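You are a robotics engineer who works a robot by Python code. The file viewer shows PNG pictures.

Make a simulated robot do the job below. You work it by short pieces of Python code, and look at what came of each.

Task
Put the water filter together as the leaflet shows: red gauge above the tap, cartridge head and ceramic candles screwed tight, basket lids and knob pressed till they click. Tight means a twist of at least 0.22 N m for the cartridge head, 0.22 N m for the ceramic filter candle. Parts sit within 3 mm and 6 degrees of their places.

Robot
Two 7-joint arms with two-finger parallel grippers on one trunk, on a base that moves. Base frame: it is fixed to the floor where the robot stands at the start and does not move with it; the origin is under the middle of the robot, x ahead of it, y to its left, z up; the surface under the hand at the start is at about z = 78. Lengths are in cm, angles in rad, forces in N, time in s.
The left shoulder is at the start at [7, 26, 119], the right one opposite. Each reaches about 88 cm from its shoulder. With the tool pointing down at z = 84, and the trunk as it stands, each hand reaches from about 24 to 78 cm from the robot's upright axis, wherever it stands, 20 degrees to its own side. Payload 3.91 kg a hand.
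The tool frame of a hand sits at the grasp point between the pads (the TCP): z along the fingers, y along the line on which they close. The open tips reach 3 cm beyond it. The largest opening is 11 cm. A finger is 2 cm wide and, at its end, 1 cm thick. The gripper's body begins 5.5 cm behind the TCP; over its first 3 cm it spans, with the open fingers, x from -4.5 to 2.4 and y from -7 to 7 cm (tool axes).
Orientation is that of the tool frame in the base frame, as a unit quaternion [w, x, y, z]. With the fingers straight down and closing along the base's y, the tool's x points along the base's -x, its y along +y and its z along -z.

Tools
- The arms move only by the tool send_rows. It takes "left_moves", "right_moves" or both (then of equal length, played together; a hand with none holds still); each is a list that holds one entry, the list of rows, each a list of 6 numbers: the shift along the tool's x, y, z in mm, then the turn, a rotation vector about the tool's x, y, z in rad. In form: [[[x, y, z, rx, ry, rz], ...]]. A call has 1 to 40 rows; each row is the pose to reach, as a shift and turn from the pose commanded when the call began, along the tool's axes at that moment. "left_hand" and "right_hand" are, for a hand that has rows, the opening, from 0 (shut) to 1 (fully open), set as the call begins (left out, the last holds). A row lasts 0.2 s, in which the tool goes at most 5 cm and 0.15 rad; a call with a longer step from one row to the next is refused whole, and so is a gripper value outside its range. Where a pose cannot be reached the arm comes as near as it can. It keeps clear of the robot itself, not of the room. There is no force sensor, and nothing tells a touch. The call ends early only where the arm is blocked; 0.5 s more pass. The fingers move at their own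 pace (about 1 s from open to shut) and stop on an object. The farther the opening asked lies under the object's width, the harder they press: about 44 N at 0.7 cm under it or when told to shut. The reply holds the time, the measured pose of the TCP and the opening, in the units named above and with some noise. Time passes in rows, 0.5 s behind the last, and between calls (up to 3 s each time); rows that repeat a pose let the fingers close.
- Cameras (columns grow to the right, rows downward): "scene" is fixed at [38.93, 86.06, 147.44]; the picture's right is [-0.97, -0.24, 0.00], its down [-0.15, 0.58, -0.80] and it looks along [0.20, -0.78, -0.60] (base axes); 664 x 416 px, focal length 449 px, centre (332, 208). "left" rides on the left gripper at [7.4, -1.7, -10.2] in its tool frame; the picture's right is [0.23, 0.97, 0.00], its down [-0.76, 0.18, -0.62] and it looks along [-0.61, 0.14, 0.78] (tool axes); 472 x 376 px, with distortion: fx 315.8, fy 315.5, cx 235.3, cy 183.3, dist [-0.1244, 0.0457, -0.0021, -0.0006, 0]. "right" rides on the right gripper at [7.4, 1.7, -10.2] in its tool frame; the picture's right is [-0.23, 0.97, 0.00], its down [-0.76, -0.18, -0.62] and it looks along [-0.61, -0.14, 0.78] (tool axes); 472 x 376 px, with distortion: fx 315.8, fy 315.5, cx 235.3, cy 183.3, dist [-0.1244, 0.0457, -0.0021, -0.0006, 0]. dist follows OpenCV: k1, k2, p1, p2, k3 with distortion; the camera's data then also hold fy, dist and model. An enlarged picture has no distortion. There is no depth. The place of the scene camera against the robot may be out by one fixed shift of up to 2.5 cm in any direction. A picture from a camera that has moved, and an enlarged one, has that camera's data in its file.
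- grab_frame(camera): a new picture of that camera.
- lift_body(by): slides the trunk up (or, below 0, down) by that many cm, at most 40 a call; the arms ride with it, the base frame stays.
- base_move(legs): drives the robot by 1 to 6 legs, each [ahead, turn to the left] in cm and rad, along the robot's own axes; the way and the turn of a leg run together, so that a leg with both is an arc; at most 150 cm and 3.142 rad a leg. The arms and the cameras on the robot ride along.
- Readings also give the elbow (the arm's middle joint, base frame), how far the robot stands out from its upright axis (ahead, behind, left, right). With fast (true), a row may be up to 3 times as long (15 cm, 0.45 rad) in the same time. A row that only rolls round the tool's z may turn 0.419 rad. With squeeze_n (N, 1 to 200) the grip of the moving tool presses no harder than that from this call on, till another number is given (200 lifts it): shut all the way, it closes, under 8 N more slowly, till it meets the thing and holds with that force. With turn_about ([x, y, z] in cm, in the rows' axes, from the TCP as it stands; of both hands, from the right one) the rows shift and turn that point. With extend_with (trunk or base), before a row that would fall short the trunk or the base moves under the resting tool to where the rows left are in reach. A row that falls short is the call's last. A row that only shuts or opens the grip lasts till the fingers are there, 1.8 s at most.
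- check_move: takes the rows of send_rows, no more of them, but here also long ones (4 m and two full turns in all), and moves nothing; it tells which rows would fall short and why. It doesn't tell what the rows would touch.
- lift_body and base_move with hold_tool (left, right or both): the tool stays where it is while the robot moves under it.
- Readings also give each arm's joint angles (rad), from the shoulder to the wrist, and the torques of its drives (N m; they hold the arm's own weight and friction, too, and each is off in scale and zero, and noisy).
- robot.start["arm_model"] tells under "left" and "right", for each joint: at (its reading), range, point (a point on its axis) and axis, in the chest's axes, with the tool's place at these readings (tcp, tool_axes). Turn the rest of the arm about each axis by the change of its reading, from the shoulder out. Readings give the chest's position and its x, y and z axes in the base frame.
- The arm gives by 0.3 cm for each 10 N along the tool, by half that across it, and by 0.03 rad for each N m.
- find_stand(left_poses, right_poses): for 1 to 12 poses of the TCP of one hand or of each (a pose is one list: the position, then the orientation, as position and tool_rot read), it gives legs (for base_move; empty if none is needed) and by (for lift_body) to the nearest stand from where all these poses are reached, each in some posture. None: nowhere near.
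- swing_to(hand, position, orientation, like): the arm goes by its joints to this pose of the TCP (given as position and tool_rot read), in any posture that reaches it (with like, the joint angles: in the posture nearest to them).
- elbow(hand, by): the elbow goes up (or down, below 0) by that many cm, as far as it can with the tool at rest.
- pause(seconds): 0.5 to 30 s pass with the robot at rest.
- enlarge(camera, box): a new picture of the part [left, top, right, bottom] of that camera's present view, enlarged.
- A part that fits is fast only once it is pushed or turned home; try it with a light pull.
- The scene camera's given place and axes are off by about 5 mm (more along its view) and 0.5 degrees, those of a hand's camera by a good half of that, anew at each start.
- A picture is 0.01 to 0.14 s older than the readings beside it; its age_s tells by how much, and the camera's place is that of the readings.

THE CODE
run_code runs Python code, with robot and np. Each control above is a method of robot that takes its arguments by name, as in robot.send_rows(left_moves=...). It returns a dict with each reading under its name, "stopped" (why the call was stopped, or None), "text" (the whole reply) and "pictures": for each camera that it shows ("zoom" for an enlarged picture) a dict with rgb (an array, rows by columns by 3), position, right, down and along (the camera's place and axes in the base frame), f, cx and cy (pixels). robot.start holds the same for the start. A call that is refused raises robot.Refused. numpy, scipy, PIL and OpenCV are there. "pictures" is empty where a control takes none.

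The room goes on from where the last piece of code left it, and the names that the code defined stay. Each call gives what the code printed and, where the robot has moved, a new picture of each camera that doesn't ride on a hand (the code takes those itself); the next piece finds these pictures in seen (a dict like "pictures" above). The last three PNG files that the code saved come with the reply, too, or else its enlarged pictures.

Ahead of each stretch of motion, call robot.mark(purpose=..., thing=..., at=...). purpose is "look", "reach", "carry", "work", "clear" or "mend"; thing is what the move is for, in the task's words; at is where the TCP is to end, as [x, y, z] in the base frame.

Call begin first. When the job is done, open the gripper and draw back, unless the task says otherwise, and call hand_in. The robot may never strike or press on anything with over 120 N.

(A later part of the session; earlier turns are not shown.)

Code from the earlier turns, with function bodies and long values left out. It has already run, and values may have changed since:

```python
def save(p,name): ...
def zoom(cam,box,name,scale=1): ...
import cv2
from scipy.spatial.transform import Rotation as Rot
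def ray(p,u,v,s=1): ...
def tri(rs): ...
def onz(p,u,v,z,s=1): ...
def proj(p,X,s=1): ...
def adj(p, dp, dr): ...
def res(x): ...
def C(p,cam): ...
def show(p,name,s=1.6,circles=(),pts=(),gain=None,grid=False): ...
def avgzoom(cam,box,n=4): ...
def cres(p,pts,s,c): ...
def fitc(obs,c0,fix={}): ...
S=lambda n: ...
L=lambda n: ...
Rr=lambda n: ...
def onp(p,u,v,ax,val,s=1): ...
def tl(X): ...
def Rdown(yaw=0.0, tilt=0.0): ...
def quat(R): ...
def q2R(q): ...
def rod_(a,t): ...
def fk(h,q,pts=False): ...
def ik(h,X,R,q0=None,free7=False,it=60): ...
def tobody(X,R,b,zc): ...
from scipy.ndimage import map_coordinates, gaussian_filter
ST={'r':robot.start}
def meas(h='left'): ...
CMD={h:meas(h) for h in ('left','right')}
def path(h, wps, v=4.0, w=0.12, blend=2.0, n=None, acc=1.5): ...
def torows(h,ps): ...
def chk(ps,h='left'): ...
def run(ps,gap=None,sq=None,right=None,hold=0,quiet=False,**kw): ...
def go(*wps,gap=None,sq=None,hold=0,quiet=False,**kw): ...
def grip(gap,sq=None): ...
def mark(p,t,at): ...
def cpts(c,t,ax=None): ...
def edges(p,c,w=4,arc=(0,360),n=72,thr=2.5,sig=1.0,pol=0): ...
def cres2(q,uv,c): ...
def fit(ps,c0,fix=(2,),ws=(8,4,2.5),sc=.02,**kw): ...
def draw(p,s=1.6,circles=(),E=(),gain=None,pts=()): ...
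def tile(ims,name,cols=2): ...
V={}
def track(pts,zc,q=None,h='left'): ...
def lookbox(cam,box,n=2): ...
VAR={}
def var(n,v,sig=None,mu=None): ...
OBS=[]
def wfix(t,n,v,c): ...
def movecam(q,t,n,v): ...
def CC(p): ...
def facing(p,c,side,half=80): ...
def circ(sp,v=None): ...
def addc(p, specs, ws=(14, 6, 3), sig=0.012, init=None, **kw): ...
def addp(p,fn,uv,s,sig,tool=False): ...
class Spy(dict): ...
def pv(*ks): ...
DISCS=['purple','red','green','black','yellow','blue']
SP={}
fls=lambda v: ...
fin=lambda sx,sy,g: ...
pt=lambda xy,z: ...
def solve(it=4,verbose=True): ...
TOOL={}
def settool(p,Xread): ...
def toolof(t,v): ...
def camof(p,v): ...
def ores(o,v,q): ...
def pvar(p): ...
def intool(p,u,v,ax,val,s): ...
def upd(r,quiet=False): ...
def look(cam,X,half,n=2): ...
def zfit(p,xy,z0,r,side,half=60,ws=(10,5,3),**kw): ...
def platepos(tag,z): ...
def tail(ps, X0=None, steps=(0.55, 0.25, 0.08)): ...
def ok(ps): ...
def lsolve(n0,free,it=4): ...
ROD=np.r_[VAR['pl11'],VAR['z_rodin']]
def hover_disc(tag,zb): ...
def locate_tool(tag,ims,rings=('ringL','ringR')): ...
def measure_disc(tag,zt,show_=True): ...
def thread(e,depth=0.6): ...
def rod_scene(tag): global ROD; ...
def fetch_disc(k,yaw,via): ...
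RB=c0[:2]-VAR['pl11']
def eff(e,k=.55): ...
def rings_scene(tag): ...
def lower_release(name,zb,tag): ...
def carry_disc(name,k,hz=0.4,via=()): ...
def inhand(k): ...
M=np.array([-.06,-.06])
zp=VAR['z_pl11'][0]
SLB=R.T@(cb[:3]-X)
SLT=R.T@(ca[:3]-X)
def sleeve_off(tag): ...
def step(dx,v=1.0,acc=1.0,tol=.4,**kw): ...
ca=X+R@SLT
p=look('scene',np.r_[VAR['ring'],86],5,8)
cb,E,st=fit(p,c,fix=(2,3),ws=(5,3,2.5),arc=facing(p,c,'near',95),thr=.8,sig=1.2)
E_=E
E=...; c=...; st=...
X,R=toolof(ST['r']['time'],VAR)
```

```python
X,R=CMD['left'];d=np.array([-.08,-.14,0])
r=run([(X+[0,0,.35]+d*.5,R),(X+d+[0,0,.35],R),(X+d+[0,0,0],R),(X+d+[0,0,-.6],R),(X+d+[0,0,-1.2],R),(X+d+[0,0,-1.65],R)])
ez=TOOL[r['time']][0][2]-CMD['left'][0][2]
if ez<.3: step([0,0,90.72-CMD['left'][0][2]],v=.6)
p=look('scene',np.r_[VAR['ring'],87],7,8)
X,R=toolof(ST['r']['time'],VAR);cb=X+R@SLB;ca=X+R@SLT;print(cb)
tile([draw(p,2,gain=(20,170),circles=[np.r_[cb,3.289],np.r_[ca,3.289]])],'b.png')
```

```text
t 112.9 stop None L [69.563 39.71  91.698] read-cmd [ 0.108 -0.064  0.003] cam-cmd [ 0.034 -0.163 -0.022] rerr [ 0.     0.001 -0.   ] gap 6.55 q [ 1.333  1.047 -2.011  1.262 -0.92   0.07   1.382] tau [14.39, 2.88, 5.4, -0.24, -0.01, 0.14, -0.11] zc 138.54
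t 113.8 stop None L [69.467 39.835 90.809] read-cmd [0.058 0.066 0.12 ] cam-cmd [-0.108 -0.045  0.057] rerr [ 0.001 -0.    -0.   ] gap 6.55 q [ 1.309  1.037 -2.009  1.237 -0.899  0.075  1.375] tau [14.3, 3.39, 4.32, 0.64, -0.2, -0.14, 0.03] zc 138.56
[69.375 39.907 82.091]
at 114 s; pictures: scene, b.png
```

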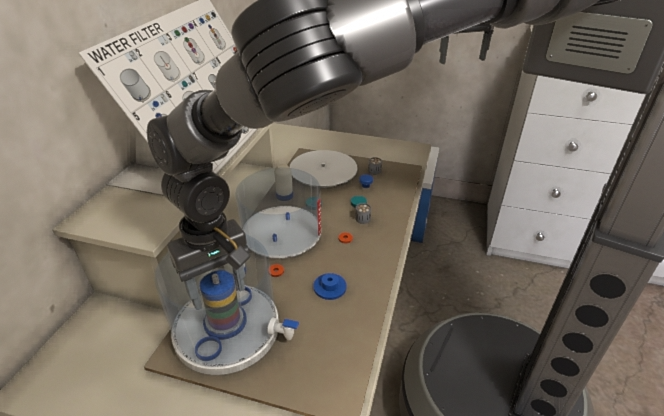

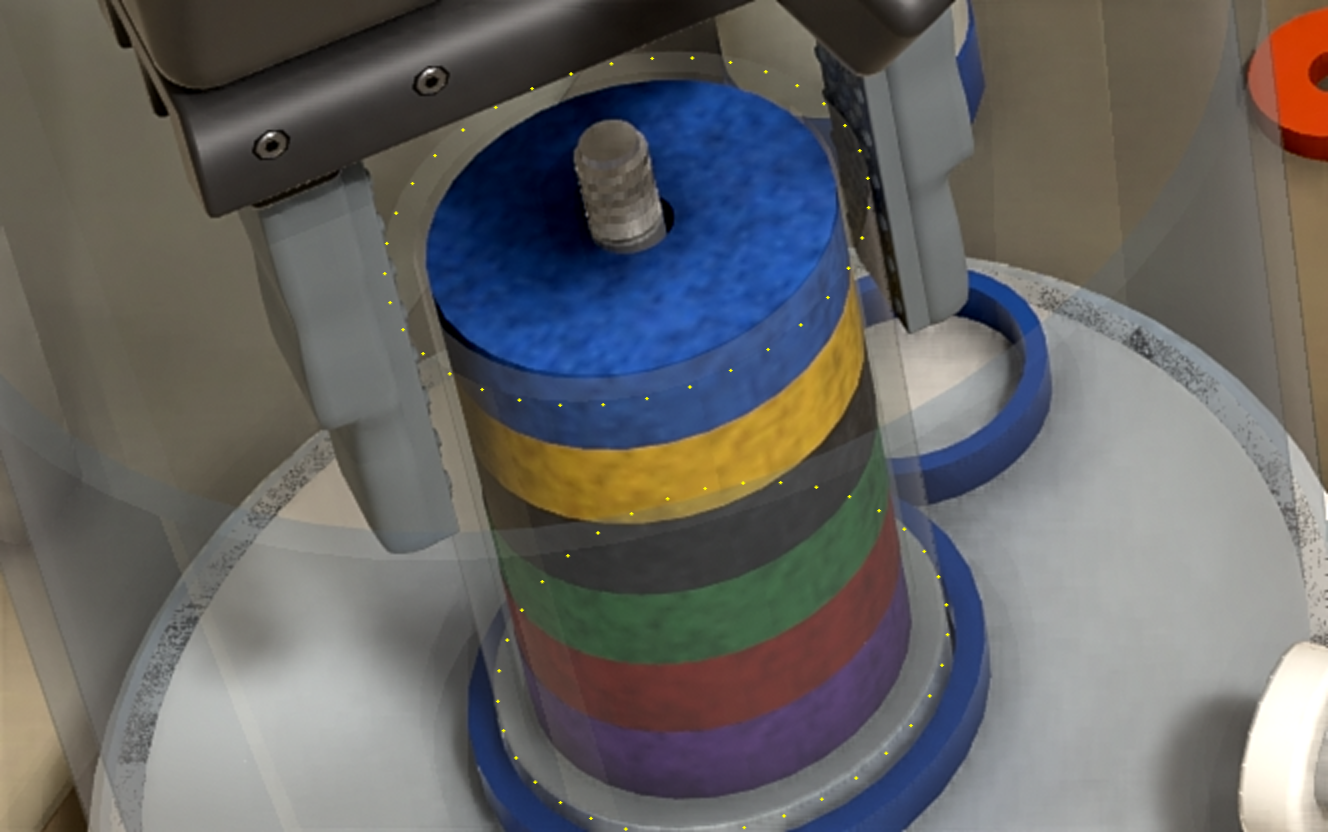

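```python
mark('clear','clear cartridge sleeve',np.r_[VAR['ring'],99.5])
grip(7.7)
hx,hy=VAR['head'];zh=VAR['z_head'][0];print(hx,hy,zh)
p=V['S0','head']
c,E,st=fit([p,V['L0','head']],[hx,hy,79.65,3.29],fix=(0,1),ws=(6,3),arc=(0,360));print('flange top',c,st)
def topview(p,c,z,half=3,n=500):
    q=CC(p);g=np.linspace(-half,half,n);xx,yy=np.meshgrid(g,-g)
    uv=proj(q,np.stack([c[0]+xx.ravel(),c[1]+yy.ravel(),np.full(n*n,z)],1)).reshape(n,n,2).astype(np.float32)
    return np.clip(cv2.remap(p['rgb'].astype(np.float32),uv[...,0],uv[...,1],cv2.INTER_CUBIC)*1.8,0,255).astype(np.uint8)
tile([topview(V['S0','head'],(hx,hy),zh,2.5),topview(V['L0','head'],(hx,hy),zh,2.5)],'a.png')
p=look('scene',np.r_[VAR['ring'],87],7,4);tile([draw(p,1.6,gain=(20,170),circles=[np.r_[VAR['ring'],82.15,3.289],np.r_[VAR['ring'],91.22,3.289]])],'b.png')
```

```text
t 114.6 stop None L [69.452 39.804 90.832] read-cmd [0.038 0.036 0.15 ] cam-cmd [-0.117 -0.076  0.074] rerr [ 0.002 -0.    -0.   ] gap 7.64 q [ 1.309  1.035 -2.009  1.237 -0.901  0.073  1.377] tau [14.44, 3.25, 5.2, -0.01, 0.03, -0.12, -0.16] zc 138.56
53.73439415877523 25.33319256999735 81.25287130222448
flange top [53.734 25.333 79.649  3.294] (108, 0.004)
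at 115 s; pictures: scene, a.png, b.png
```

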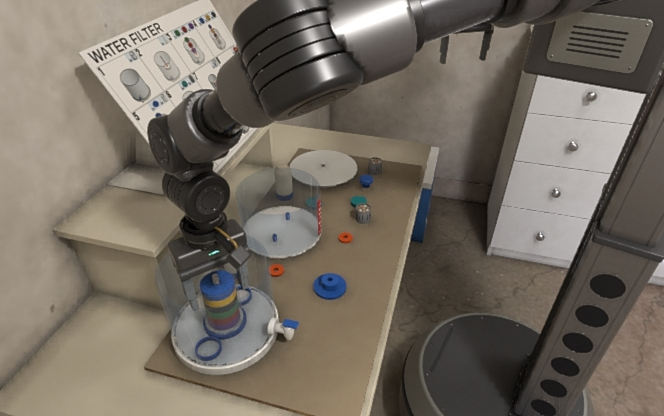

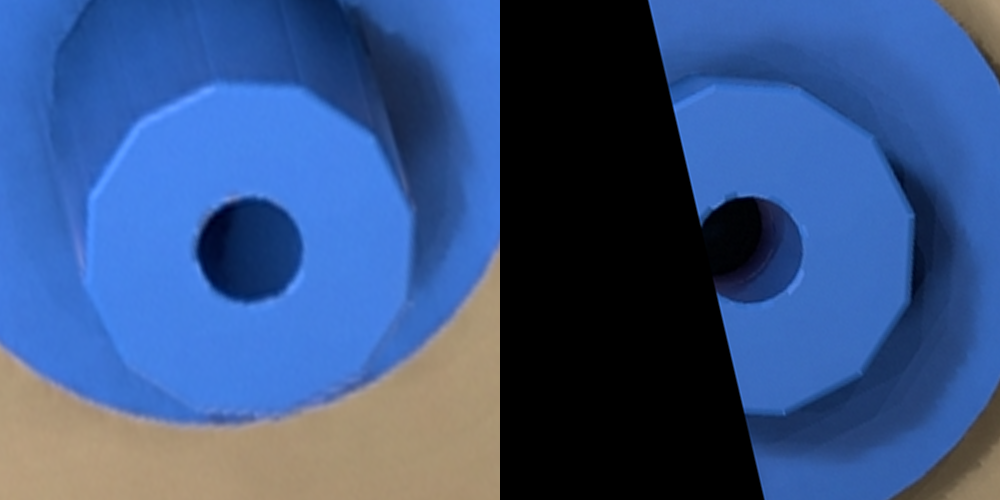

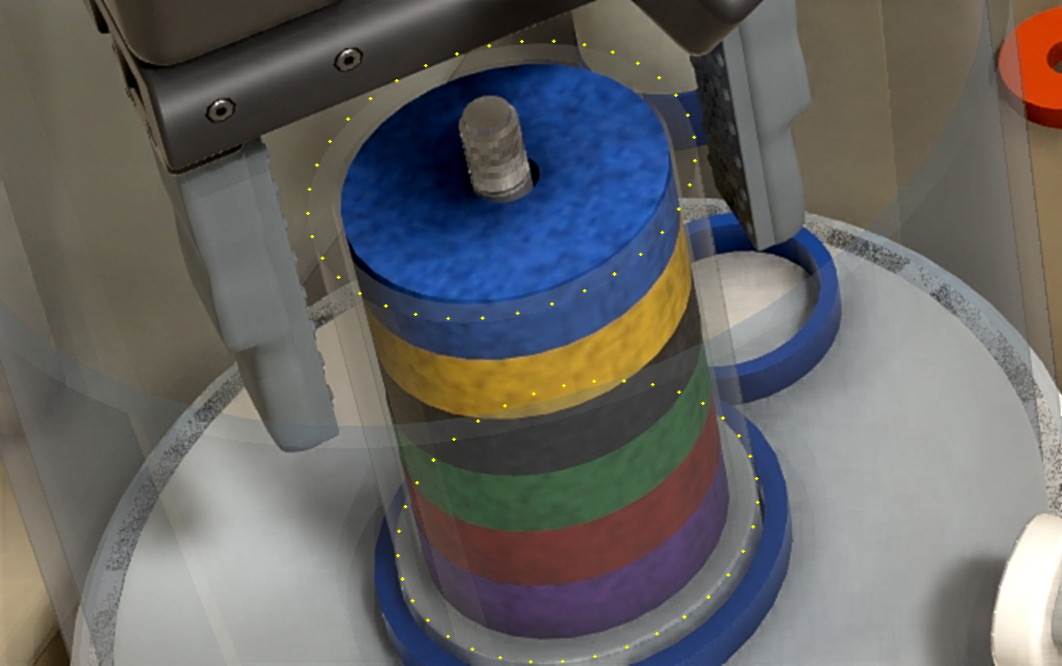

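```python
X,R=CMD['left'];c=VAR['head']-M;YH=-.567
ps=ok(tail(path('left',[((X[0],X[1],99.8),R),((57.5,29,99.8),Rdown(YH)),((c[0],c[1],89),Rdown(YH)),((c[0],c[1],82.85),Rdown(YH))],blend=2.0,v=4)))
mark('reach','cartridge head',(c[0],c[1],82.85));run(ps)
p=look('left',np.r_[VAR['head'],81],4.5);V['head','pick']=p;n0=len(OBS)
im=addc(p,SP['head'],ws=(14,8,4,3));nk='n_left_%s'%ST['r']['time'];lsolve(n0,[nk]);X,R=toolof(ST['r']['time'],VAR)
print('head in tool',R.T@(np.r_[VAR['head'],VAR['z_head']]-X))
im2,c=rod_scene('hd');ROD[:2]=c[:2]-RB;print('rod',ROD[:2]-VAR['ring']);rings_scene('s')
tile([im,cv2.resize(im2,None,fx=2.5,fy=2.5)],'b.png')
```

```text
t 118.0 stop None L [53.726 25.286 82.917] read-cmd [-0.094 -0.003  0.06 ] cam-cmd [-0.043 -0.211  0.075] rerr [-0.004 -0.002 -0.004] gap 7.64 q [ 1.091  0.923 -2.047  1.751 -0.744 -0.417  2.016] tau [11.59, 4.56, 4.24, 2.45, 0.17, -0.02, -0.09] zc 138.53
head in tool [0.098 0.03  1.666]
rod top [ 0.116 -0.078] (30, 0.003)
rod [0.027 0.022]
tank shift [array([-0.003, -0.004]), array([-0.028, -0.04 ])]
at 118 s; pictures: scene, b.png
```

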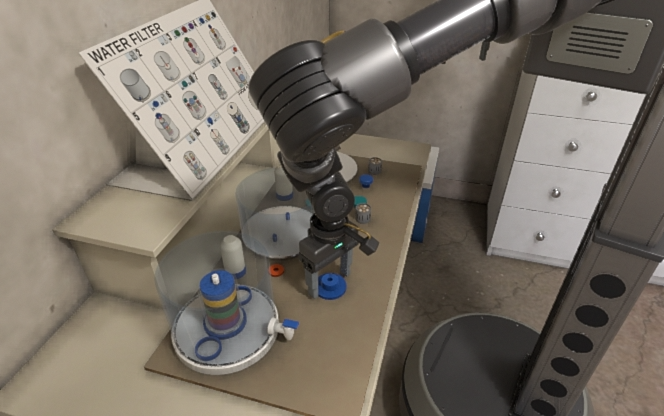

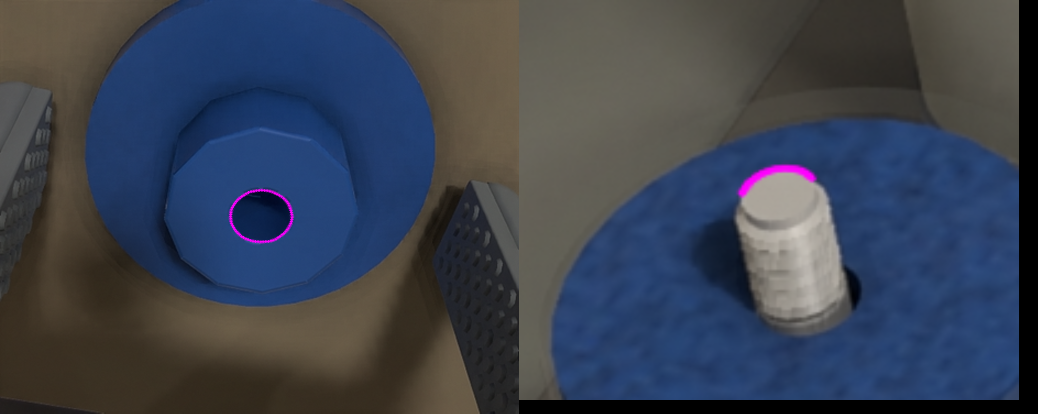

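```python
grip(0,sq=40)
t=ST['r']['time'];p=look('left',np.r_[VAR['head'],81],4.5);c,E,st=fit(p,np.r_[VAR['head'],VAR['z_head'],.526],fix=(2,3),ws=(16,8,4,3))
X,R=toolof(t,VAR);HT=R.T@(c[:3]-X);print(HT,st);HB=HT+[0,0,2.32]
Y0=.65;R0_=Rdown(Y0);oh=R0_@HB;H=np.r_[ROD[:2]-M-oh[:2],ROD[2]+.35-oh[2]-.06];X,R=CMD['left']
ps=ok(tail(path('left',[((X[0],X[1],X[2]+6),R),((57,28.5,100.6),Rdown(-.05)),(np.r_[H[:2],100.8],R0_),(H,R0_)],blend=2.0,v=4)))
mark('carry','cartridge head',(H[0],H[1],95.5));run(ps)
print(ST['r']["left joints allow a turn about the tool's z of"])
def measure_head(tag,rings=('ringL','ringR')):
    t=ST['r']['time'];ims=[];n0=locate_tool(tag,ims,rings);nk='n_left_%s'%t
    lsolve(n0,[nk]);X,R=toolof(t,VAR);c=X+R@HT
    pd=look('left',c,4.5);ps_=look('scene',c,4,3);V[tag,'d']=pd;V[tag,'s']=ps_
    ch,E,st=fit(pd,np.r_[c,.526],fix=(2,3),ws=(8,4,3));Hb=X+R@(R.T@(ch[:3]-X)+[0,0,2.32])
    print('head bottom - rod top',Hb-ROD,'in tool',R.T@(ch[:3]-X),'tool-cmd',X-CMD['left'][0])
    ims+=[draw(pd,1.1,E=E),draw(ps_,1,circles=[np.r_[Hb,3.294]])];tile([i[:414,:664] for i in ims],'a.png',2)
    return Hb-ROD
e=measure_head('HD1')
```

```text
t 119.0 stop None L [53.735 25.334 82.898] read-cmd [-0.084  0.047  0.04 ] cam-cmd [-0.034 -0.165  0.055] rerr [-0.004 -0.002 -0.004] gap 3.2 q [ 1.091  0.923 -2.046  1.749 -0.742 -0.415  2.014] tau [12.34, 3.81, 4.83, 2.65, 0.02, -0.05, -0.09] zc 138.53
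[ 0.089 -0.005  1.644] (72, 0.009)
t 123.0 stop None L [69.594 39.933 97.059] read-cmd [0.008 0.024 0.025] cam-cmd [ 0.057 -0.11   0.104] rerr [ 0.003 -0.001 -0.001] gap 3.19 q [ 1.395  1.117 -1.899  1.347 -1.079  0.026  2.766] tau [13.95, 2.1, 6.15, 0.52, 0.16, -0.05, 0.1] zc 138.99
[5.934, -0.175]
head bottom - rod top [ 0.096 -0.075  0.352] in tool [ 0.092 -0.006  1.644] tool-cmd [ 0.035 -0.142  0.062]
at 123 s; pictures: scene, a.png
```

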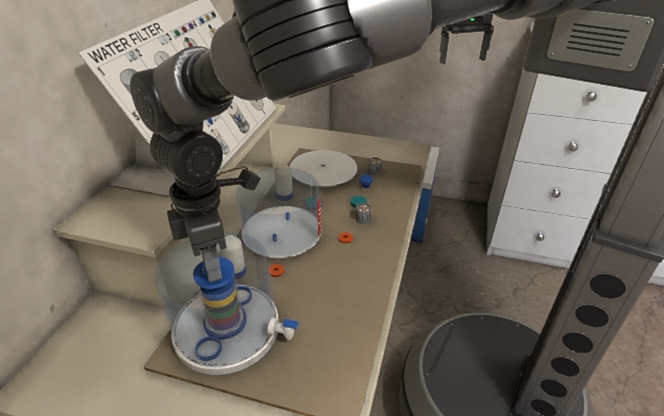

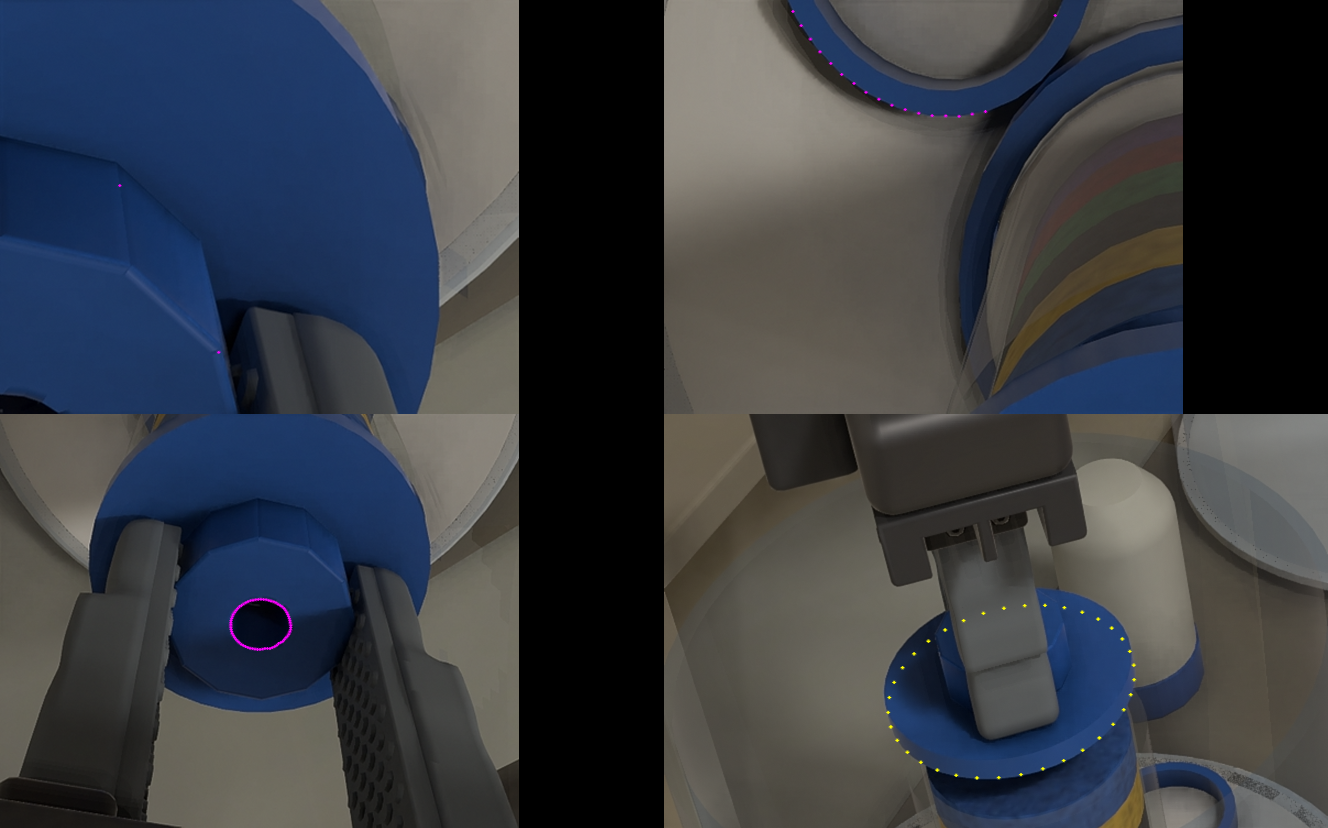

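```python
def head_scene(tag,show_=True):
    t=ST['r']['time'];X,R=toolof(t,VAR);Hb=X+R@HB;p=look('scene',Hb,4,4);V[tag,'s']=p
    n0=len(OBS);k='hd'+tag;var(k,Hb[:2]);var('zt'+k,Hb[2]+.715);var('zb'+k,Hb[2]);var('r_fl',3.294,.005)
    im=addc(p,[((k,'zt'+k,'r_fl'),'far',95),((k,'zb'+k,'r_fl'),'near',80)],ws=(5,3,2.5));lsolve(n0,[k]);del OBS[n0:]
    o=np.r_[VAR[k],Hb[2]]
    for kk in(k,'zt'+k,'zb'+k):VAR.pop(kk)
    print('scene: head bottom - rod',o-ROD,'vs hand',o-Hb)
    if show_:tile([cv2.resize(im,None,fx=1.6,fy=1.6)],'a.png')
    return o-ROD
e2=head_scene('HD1')
```

```text
scene: head bottom - rod [ 0.055 -0.035  0.352] vs hand [-0.043  0.038  0.   ]
at 123 s; pictures: a.png
```

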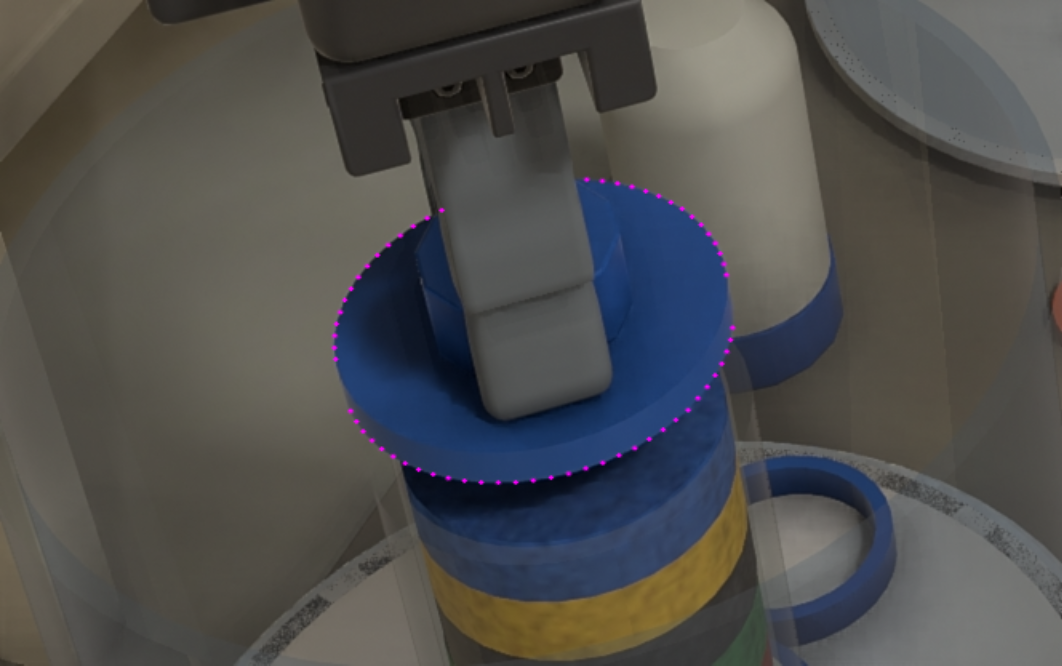

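```python
X,R=CMD['left'];d=np.array([-.05,.035,0])
r=run([(X+d+[0,0,-.15],R),(X+d+[0,0,-.5],R),(X+d+[0,0,-.9],R)])
e2=head_scene('HD2')
```

```text
t 123.9 stop None L [69.537 39.998 96.133] read-cmd [-0.052 -0.021  0.045] cam-cmd [ 0.102 -0.004  0.031] rerr [ 0.003 -0.002 -0.001] gap 3.19 q [ 1.374  1.11  -1.899  1.33  -1.058  0.028  2.759] tau [14.01, 3.56, 6.21, 0.45, 0.13, -0.12, -0.08] zc 138.99
scene: head bottom - rod [ 0.04   0.018 -0.572] vs hand [-0.004 -0.075  0.   ]
at 124 s; pictures: scene, a.png
```

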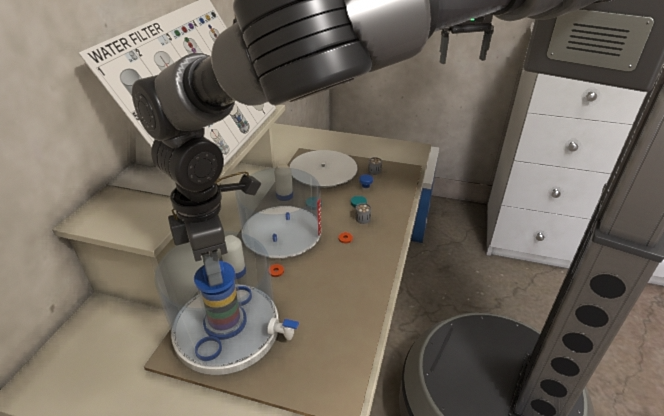

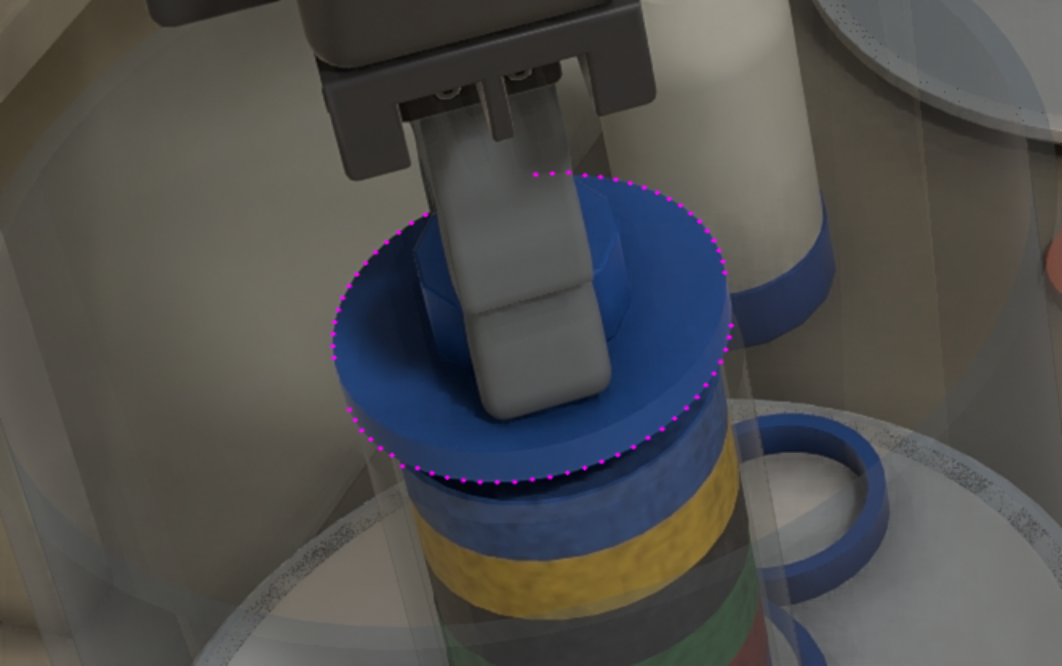

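```python
X,R=CMD['left'];d=np.array([-.02,-.01,0])
r=run([(X+d+[0,0,-.35],R),(X+d+[0,0,-.7],R),(X+d+[0,0,-.95],R)])
e2=head_scene('HD3')
V['HD3','stack']=look('scene',np.r_[VAR['ring'],87],7,4)
```

```text
t 124.9 stop None L [69.479 39.949 95.587] read-cmd [-0.082 -0.061  0.395] cam-cmd [ 0.057 -0.042  0.489] rerr [ 0.002 -0.004 -0.002] gap 3.19 q [ 1.354  1.103 -1.897  1.318 -1.042  0.028  2.754] tau [11.52, 2.25, 4.46, 1.21, 0.18, 0.16, 0.11] zc 138.93
scene: head bottom - rod [-0.049 -0.02  -1.118] vs hand [-0.044 -0.062  0.   ]
at 125 s; pictures: scene, a.png
```

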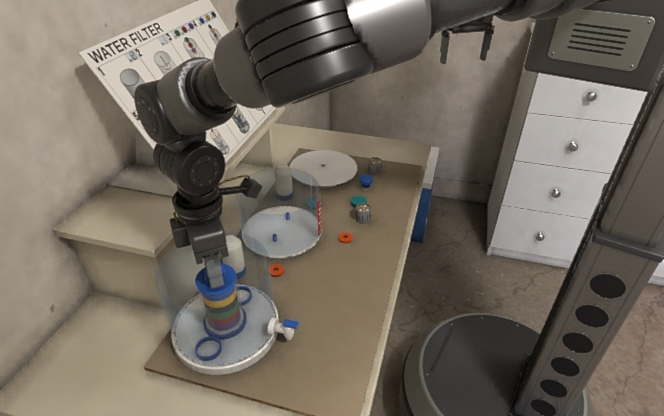

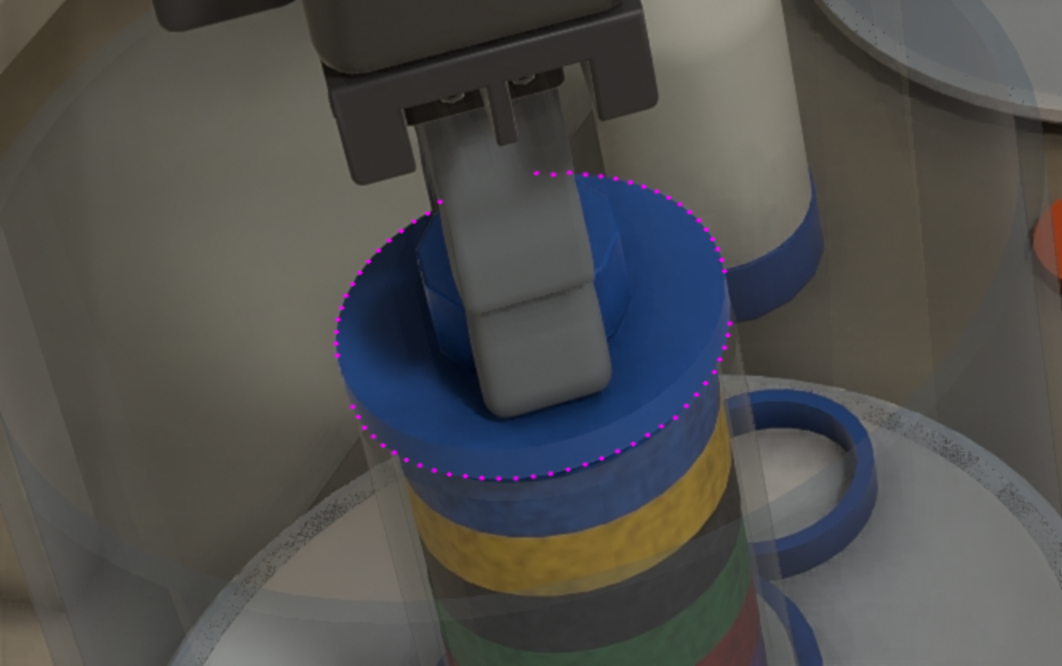

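```python
def twist(ang,dz,piv,rate=.3,dxy=(0,0),**kw):
    X,R=CMD['left'];n=int(np.ceil(abs(ang)/rate));A=X+R@piv;ps=[]
    for i in range(1,n+1):
        Ri=R@Rot.from_euler('z',ang*i/n).as_matrix();ps.append((A+np.r_[dxy,dz]*i/n-Ri@piv,Ri))
    rows=[[float(a) for a in np.r_[R.T@(np.r_[dxy,dz]*i/n)*10,0,0,ang*i/n]] for i in range(1,n+1)]
    r=robot.send_rows(left_moves=[rows],turn_about=[float(a) for a in piv],**kw)
    CMD['left']=ps[-1];upd(r)
    if r['stopped']: print(r['text'])
    return r
def unwrap(p,c,r0,z0,z1,a0,a1,n=600):
    q=CC(p);a=np.radians(np.linspace(a0,a1,n));m=int(n*(z1-z0)/(r0*np.radians(abs(a1-a0))));zz=np.linspace(z1,z0,m);A,Zz=np.meshgrid(a,zz)
    uv=proj(q,np.stack([c[0]+r0*np.cos(A).ravel(),c[1]+r0*np.sin(A).ravel(),Zz.ravel()],1)).reshape(m,n,2).astype(np.float32)
    return cv2.remap(p['rgb'].astype(np.float32),uv[...,0],uv[...,1],cv2.INTER_CUBIC)
def stackturn(pa,pb):
    out=[]
    for z0 in(82.3,83.8,85.3):
        A=unwrap(pa,VAR['ring'],2.778,z0,z0+1.1,60,190,390).sum(2);B=unwrap(pb,VAR['ring'],2.778,z0,z0+1.1,60,190,390).sum(2)
        hp=lambda a:gaussian_filter(a,1.5)-gaussian_filter(a,8)
        A=hp(A)[12:-12,150:240];B=hp(B);m=cv2.matchTemplate(B.astype(np.float32),A.astype(np.float32),cv2.TM_CCOEFF_NORMED);j,i=np.unravel_index(m.argmax(),m.shape)
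        out.append((round(float((i-150)/3),1),round(float(m.max()),2)))
    return out
mark('work','cartridge head',np.r_[ROD[:2],95.2])
PIV=np.array([.09,0,0])
try: r=twist(3.0,-.15,PIV)
except robot.Refused as ex:
    print(ex);r=twist(3.0,0,PIV)
e2=head_scene('HD4');V['HD4','stack']=look('scene',np.r_[VAR['ring'],87],7,4);print(stackturn(V['HD3','stack'],V['HD4','stack']))
tile([draw(V[k,'stack'],1.3) for k in('HD3','HD4')],'b.png')
```

```text
t 127.2 stop None L [69.125 39.752 95.532] read-cmd [-0.217 -0.042  0.575] cam-cmd [-0.246 -0.218  0.499] rerr [ 0.003 -0.002  0.007] gap 3.19 q [ 1.511  1.077 -2.168  1.363 -0.929  0.094 -0.147] tau [9.9, -0.72, 4.11, 1.31, 0.38, 0.34, -0.17] zc 138.53
scene: head bottom - rod [-0.08  -0.032 -1.173] vs hand [ 0.165 -0.006  0.   ]
[(0.0, 0.94), (0.0, 0.9), (0.0, 0.96)]
at 127 s; pictures: scene, a.png, b.png
```

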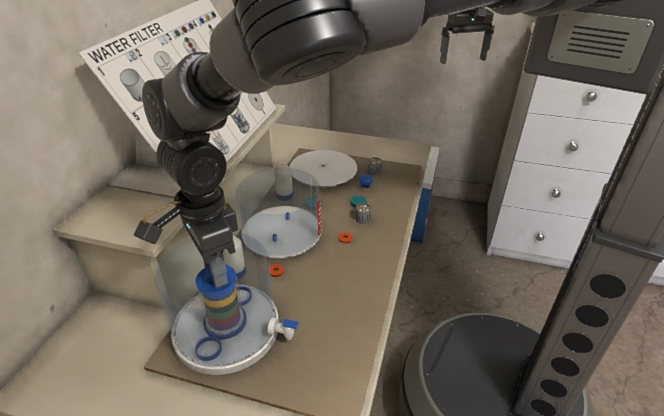

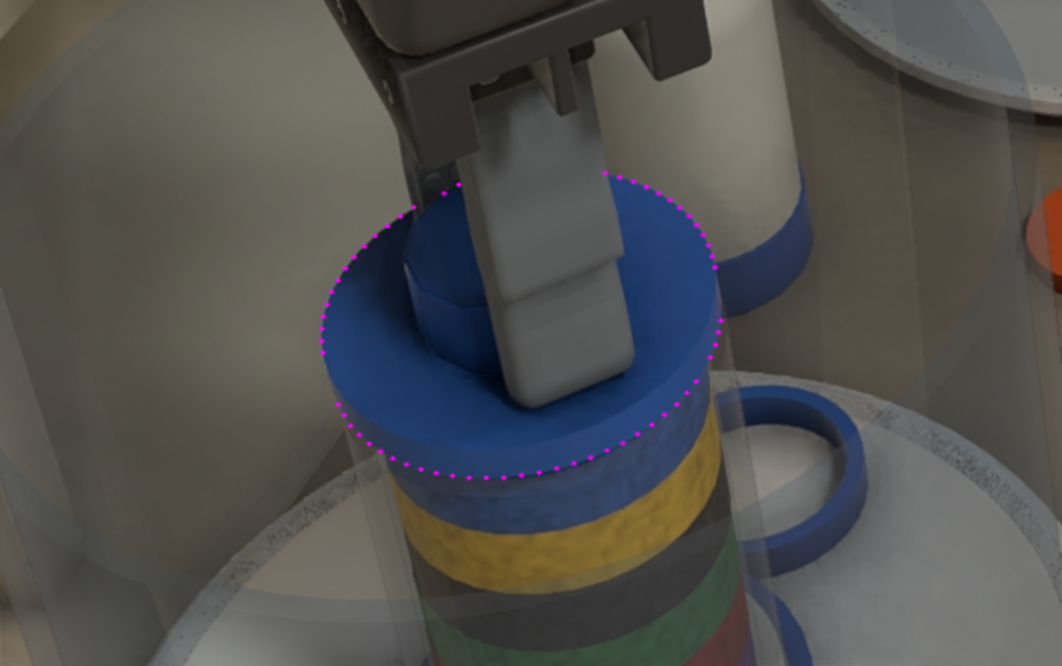

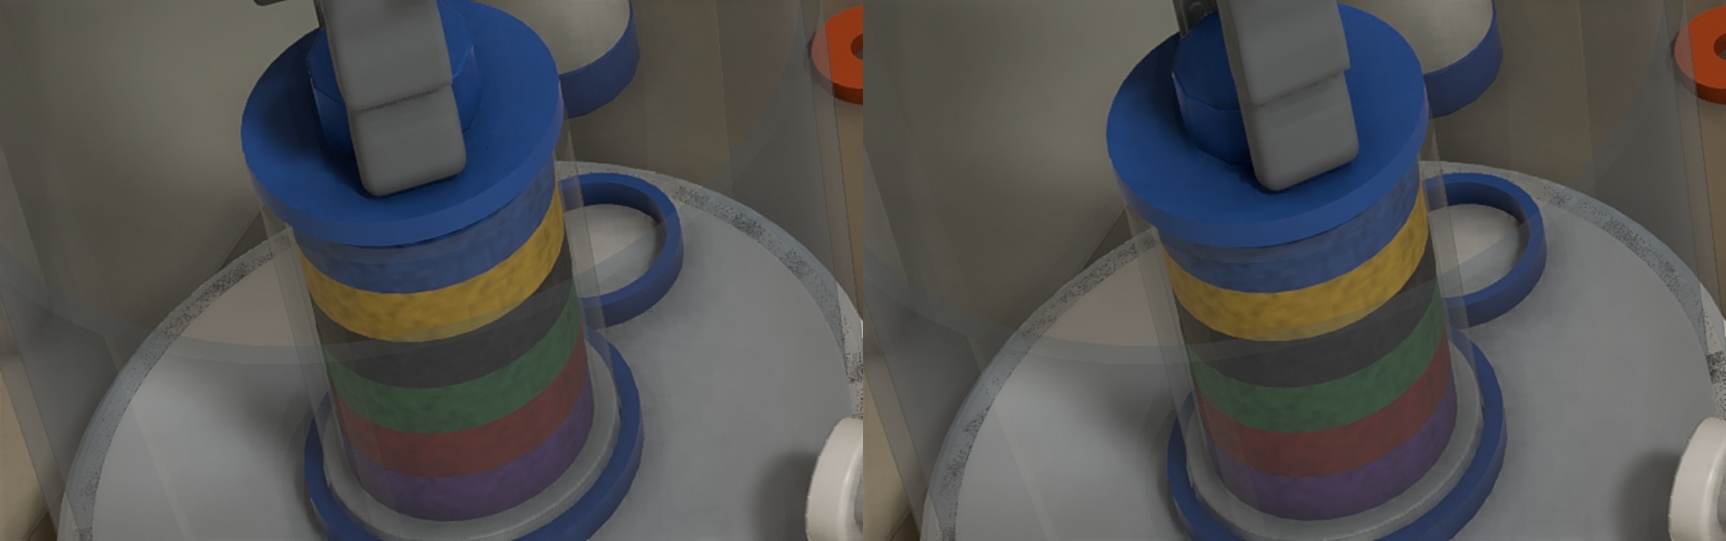

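```python
print(ST['r']["left joints allow a turn about the tool's z of"])
def head_z(tag):
    p=look('scene',np.r_[ROD[:2],91.8],4,4);V[tag,'s']=p;out=[]
    c=np.r_[ROD[:2],91.5,3.294];n0=len(OBS);var('hz_xy',ROD[:2]);var('hz_t',92.2);var('hz_b',91.5);VAR['hz_xy']=ROD[:2].copy()
    z=HZ[0];VAR['hz_t'][0]=z+.715;VAR['hz_b'][0]=z
    im=addc(p,[(('hz_xy','hz_t','r_fl'),'far',95),(('hz_xy','hz_b','r_fl'),'near',80)],ws=(7,4,2.5));lsolve(n0,['hz_xy']);del OBS[n0:]
    d=VAR['hz_xy']-ROD[:2];v=CC(p)['position']-np.r_[ROD[:2],z];u=v[:2]/np.linalg.norm(v[:2]);zz=z-(d@u)*v[2]/np.linalg.norm(v[:2]);HZ[0]=zz
    print('head bottom z',round(zz,3),'side',round(d@[-u[1],u[0]],3));return im
HZ=[91.55];head_z('HD4b')
r=twist(1.5,-.05,PIV,dxy=(.05,.03));head_z('HD5');V['HD5','stack']=look('scene',np.r_[VAR['ring'],87],7,4);print(stackturn(V['HD3','stack'],V['HD5','stack']))
```

```text
[2.967, -3.316]
head bottom z 91.551 side 0.089
t 128.7 stop None L [69.302 39.909 95.458] read-cmd [-0.082 -0.105  0.435] cam-cmd [-0.117 -0.146  0.591] rerr [ 0.003 -0.004  0.006] gap 3.19 q [ 1.504  1.08  -2.152  1.36  -0.935  0.091 -1.658] tau [9.59, 0.39, 3.75, 0.73, 0.25, 0.13, -0.18] zc 138.48
head bottom z 91.544 side 0.054
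[(-0.7, 0.95), (-0.3, 0.92), (-0.7, 0.96)]
at 129 s; pictures: scene, 1138_zoom.png, 1139_zoom.png, 1140_zoom.png
```

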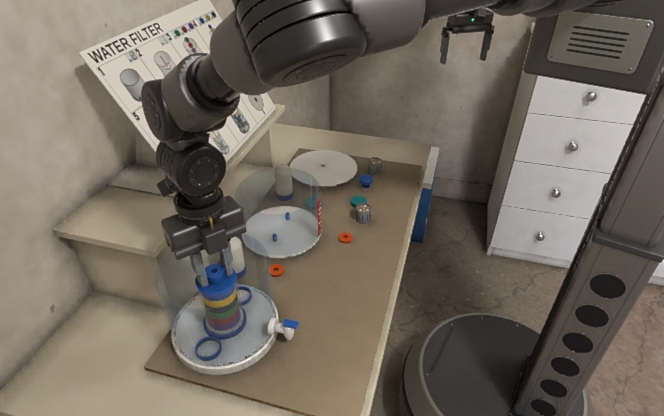

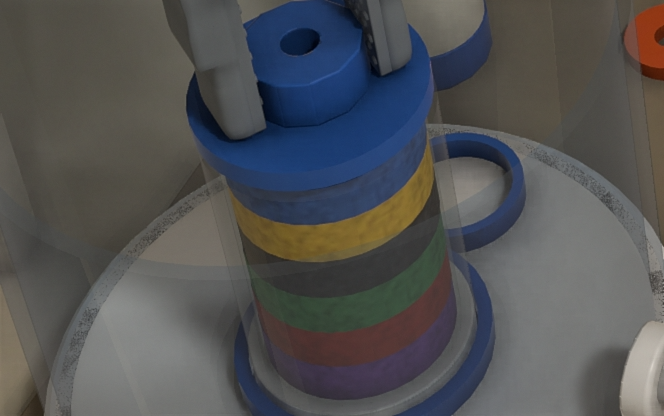

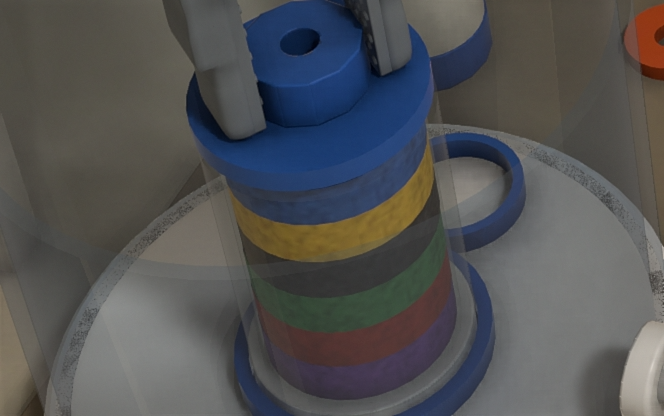

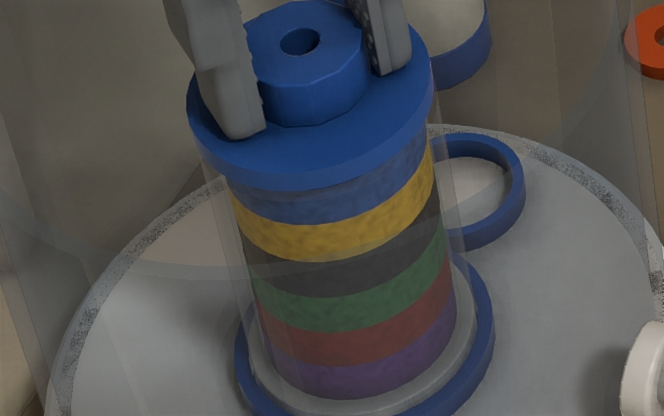

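```python
def hole(tag):
    X,R=toolof(ST['r']['time'],VAR);p=lookbox('left',[197,118,276,181],6);V[tag,'hole']=p;return draw(p,1.5,gain=(0,110))
a=hole('HD5');print(ST['r']["left joints allow a turn about the tool's z of"])
r=twist(1.3,-.04,PIV);head_z('HD6');V['HD6','stack']=look('scene',np.r_[VAR['ring'],87],7,4);print(stackturn(V['HD3','stack'],V['HD6','stack']))
b_=hole('HD6');tile([a,b_],'a.png')
tile([draw(V['HD6','s'],2,gain=(10,140))],'b.png')
```

```text
[1.396, -4.887]
t 130.1 stop None L [69.449 39.971 95.414] read-cmd [-0.108 -0.108  0.465] cam-cmd [-0.01  -0.066  0.554] rerr [ 0.    -0.006  0.005] gap 3.19 q [ 1.573  1.054 -2.295  1.365 -0.857  0.134 -2.916] tau [10.93, -0.2, 4.82, 0.19, 0.29, 0.1, -0.23] zc 138.55
head bottom z 91.51 side 0.038
[(-0.7, 0.96), (-0.7, 0.9), (-0.7, 0.95)]
at 130 s; pictures: scene, a.png, b.png
```

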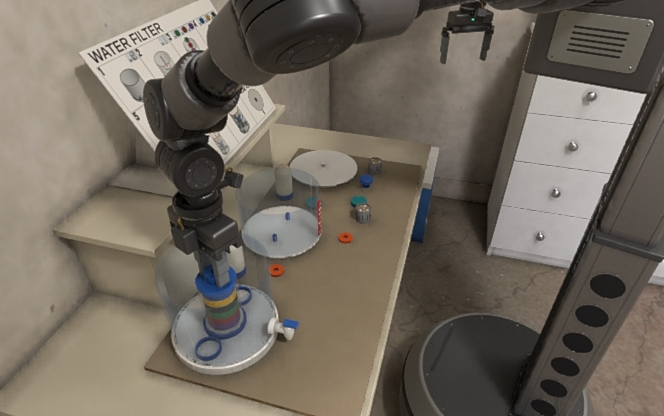

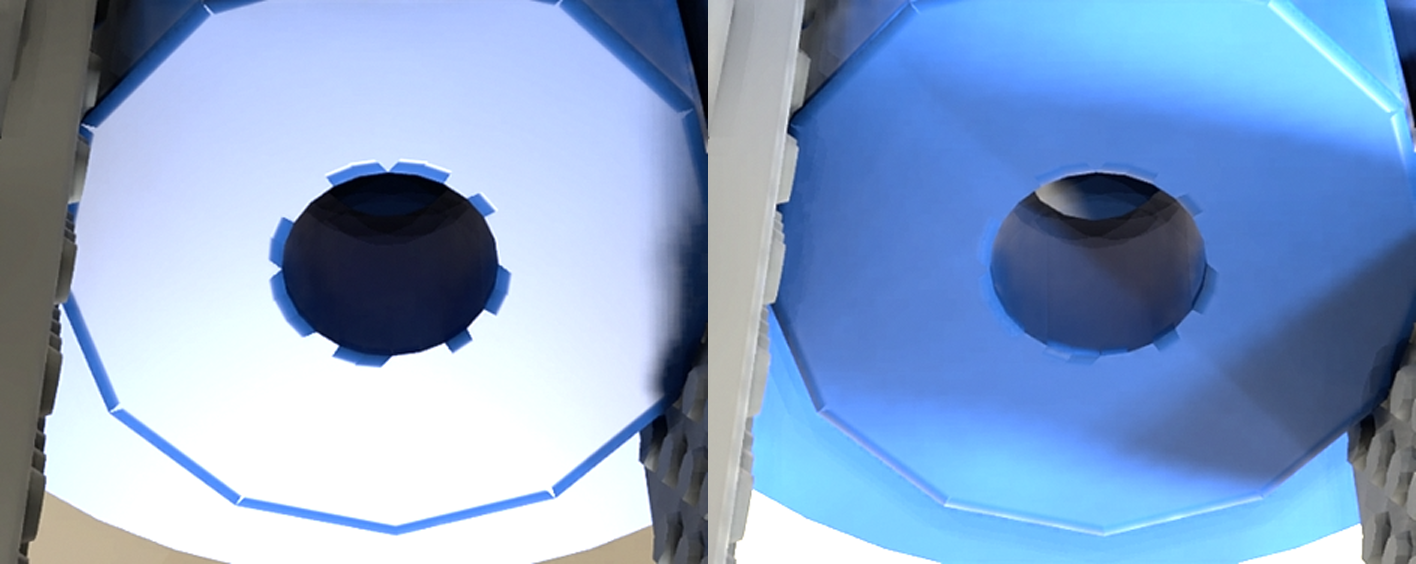

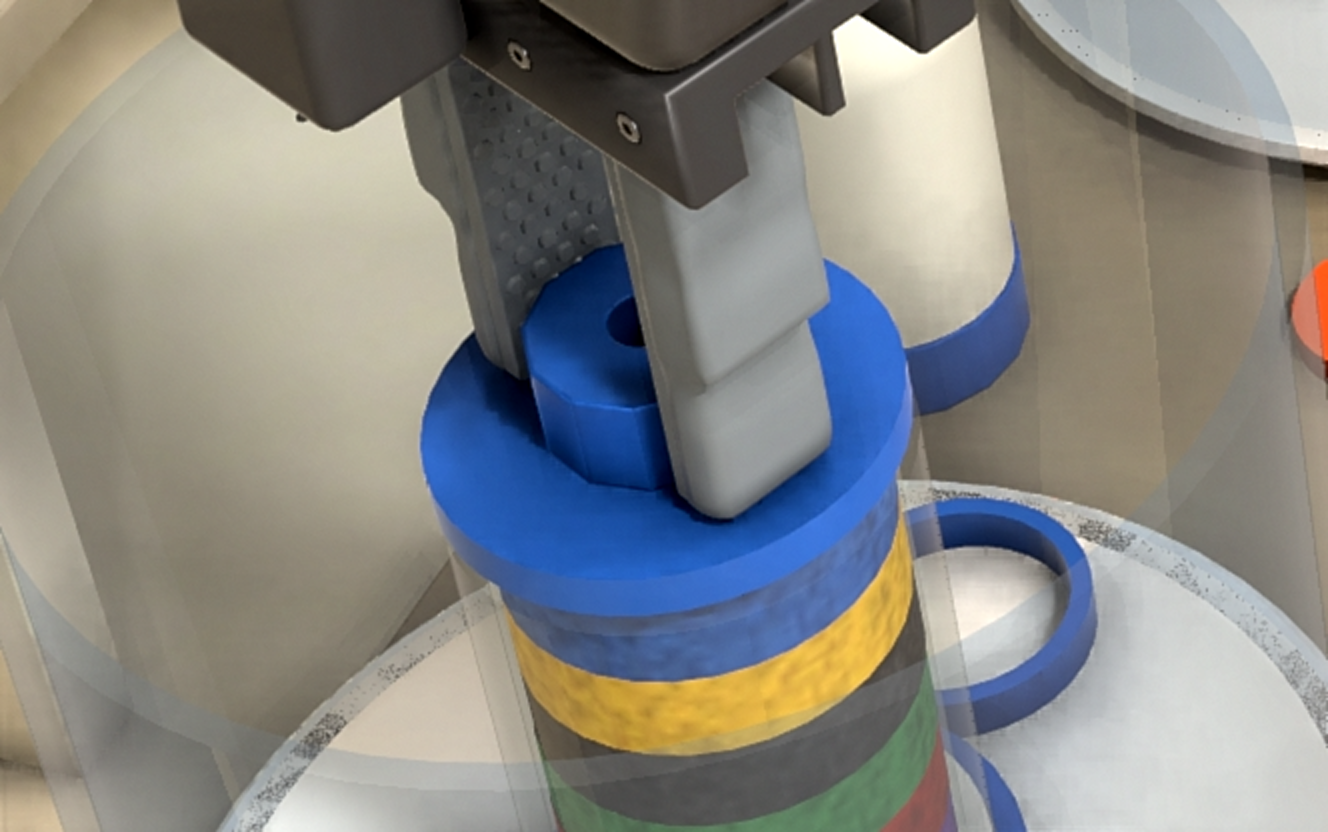

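```python
def rod_depth(tag):
    p=V[tag,'hole'];X,R=toolof(p['t'],VAR);ch,E,st=fit(p,np.r_[X+R@HT,.526],fix=(2,3),ws=(8,4,3))
    c=np.r_[ch[:2],ch[2]-1.1,.385];c2,E2,st=fit(p,c,fix=(0,1,3),ws=(10,5,3),arc=facing(p,c,'far',35),thr=1.0,pol=-1,n=144)
    dep=ch[2]-c2[2];print('rod tip below head top',round(dep,3),st,'=> head bottom',round(ROD[2]+dep-2.32,3),'in tool',R.T@(ch[:3]-X));return dep,draw(p,1.3,gain=(0,110),E=E+E2)
d5,a=rod_depth('HD5');d6,b_=rod_depth('HD6');tile([a,b_],'a.png')
def regrip(back,piv,lift,gap,sq):
    X,R=CMD['left'];run([(X+[0,0,lift],R)],gap=gap,hold=1)
    assert ST['r']['left_finger_gap']>gap-.3
    X,R=CMD['left'];A=X+R@piv;n=int(np.ceil(abs(back)/.41))
    rows=[[0,0,0,0,0,-back*(i+1)/n] for i in range(n)]
    r=robot.send_rows(left_moves=[rows],turn_about=[float(a) for a in piv]);Rn=R@Rot.from_euler('z',-back).as_matrix();CMD['left']=(A-Rn@piv,Rn);upd(r)
    if r['stopped']: raise RuntimeError(r['text'])
regrip(np.radians(330),PIV,.55,4.5,40)
a=hole('HD7');tile([a],'b.png')
X,R=toolof(ST['r']['time'],VAR);p=V['HD7','hole'];ch,E,st=fit(p,np.r_[X+R@HT,.526],fix=(2,3),ws=(16,8,4,3));print(R.T@(ch[:3]-X))
```

```text
rod tip below head top 1.115 (25, 0.001) => head bottom 91.535 in tool [ 0.08  -0.     1.644]
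rod tip below head top 1.061 (28, 0.003) => head bottom 91.481 in tool [0.087 0.001 1.644]
t 131.2 stop None L [69.504 39.933 95.55 ] read-cmd [-0.018 -0.118  0.135] cam-cmd [ 0.009 -0.132  0.056] rerr [ 0.001 -0.004  0.005] gap 4.47 q [ 1.581  1.059 -2.295  1.374 -0.864  0.131 -2.916] tau [14.63, -0.07, 5.46, -0.4, 0.09, -0.04, -0.03] zc 138.62
t 134.7 stop None L [69.451 40.026 95.422] read-cmd [-0.104  0.062 -0.005] cam-cmd [-0.081 -0.065 -0.062] rerr [ 0.    -0.     0.005] gap 4.47 q [ 1.037  1.112 -1.335  1.262 -1.262 -0.143  2.583] tau [13.72, 7.67, 5.8, 1.22, 0.22, 0.05, -0.01] zc 138.79
[ 0.067 -0.09   1.644]
at 135 s; pictures: scene, a.png, b.png
```

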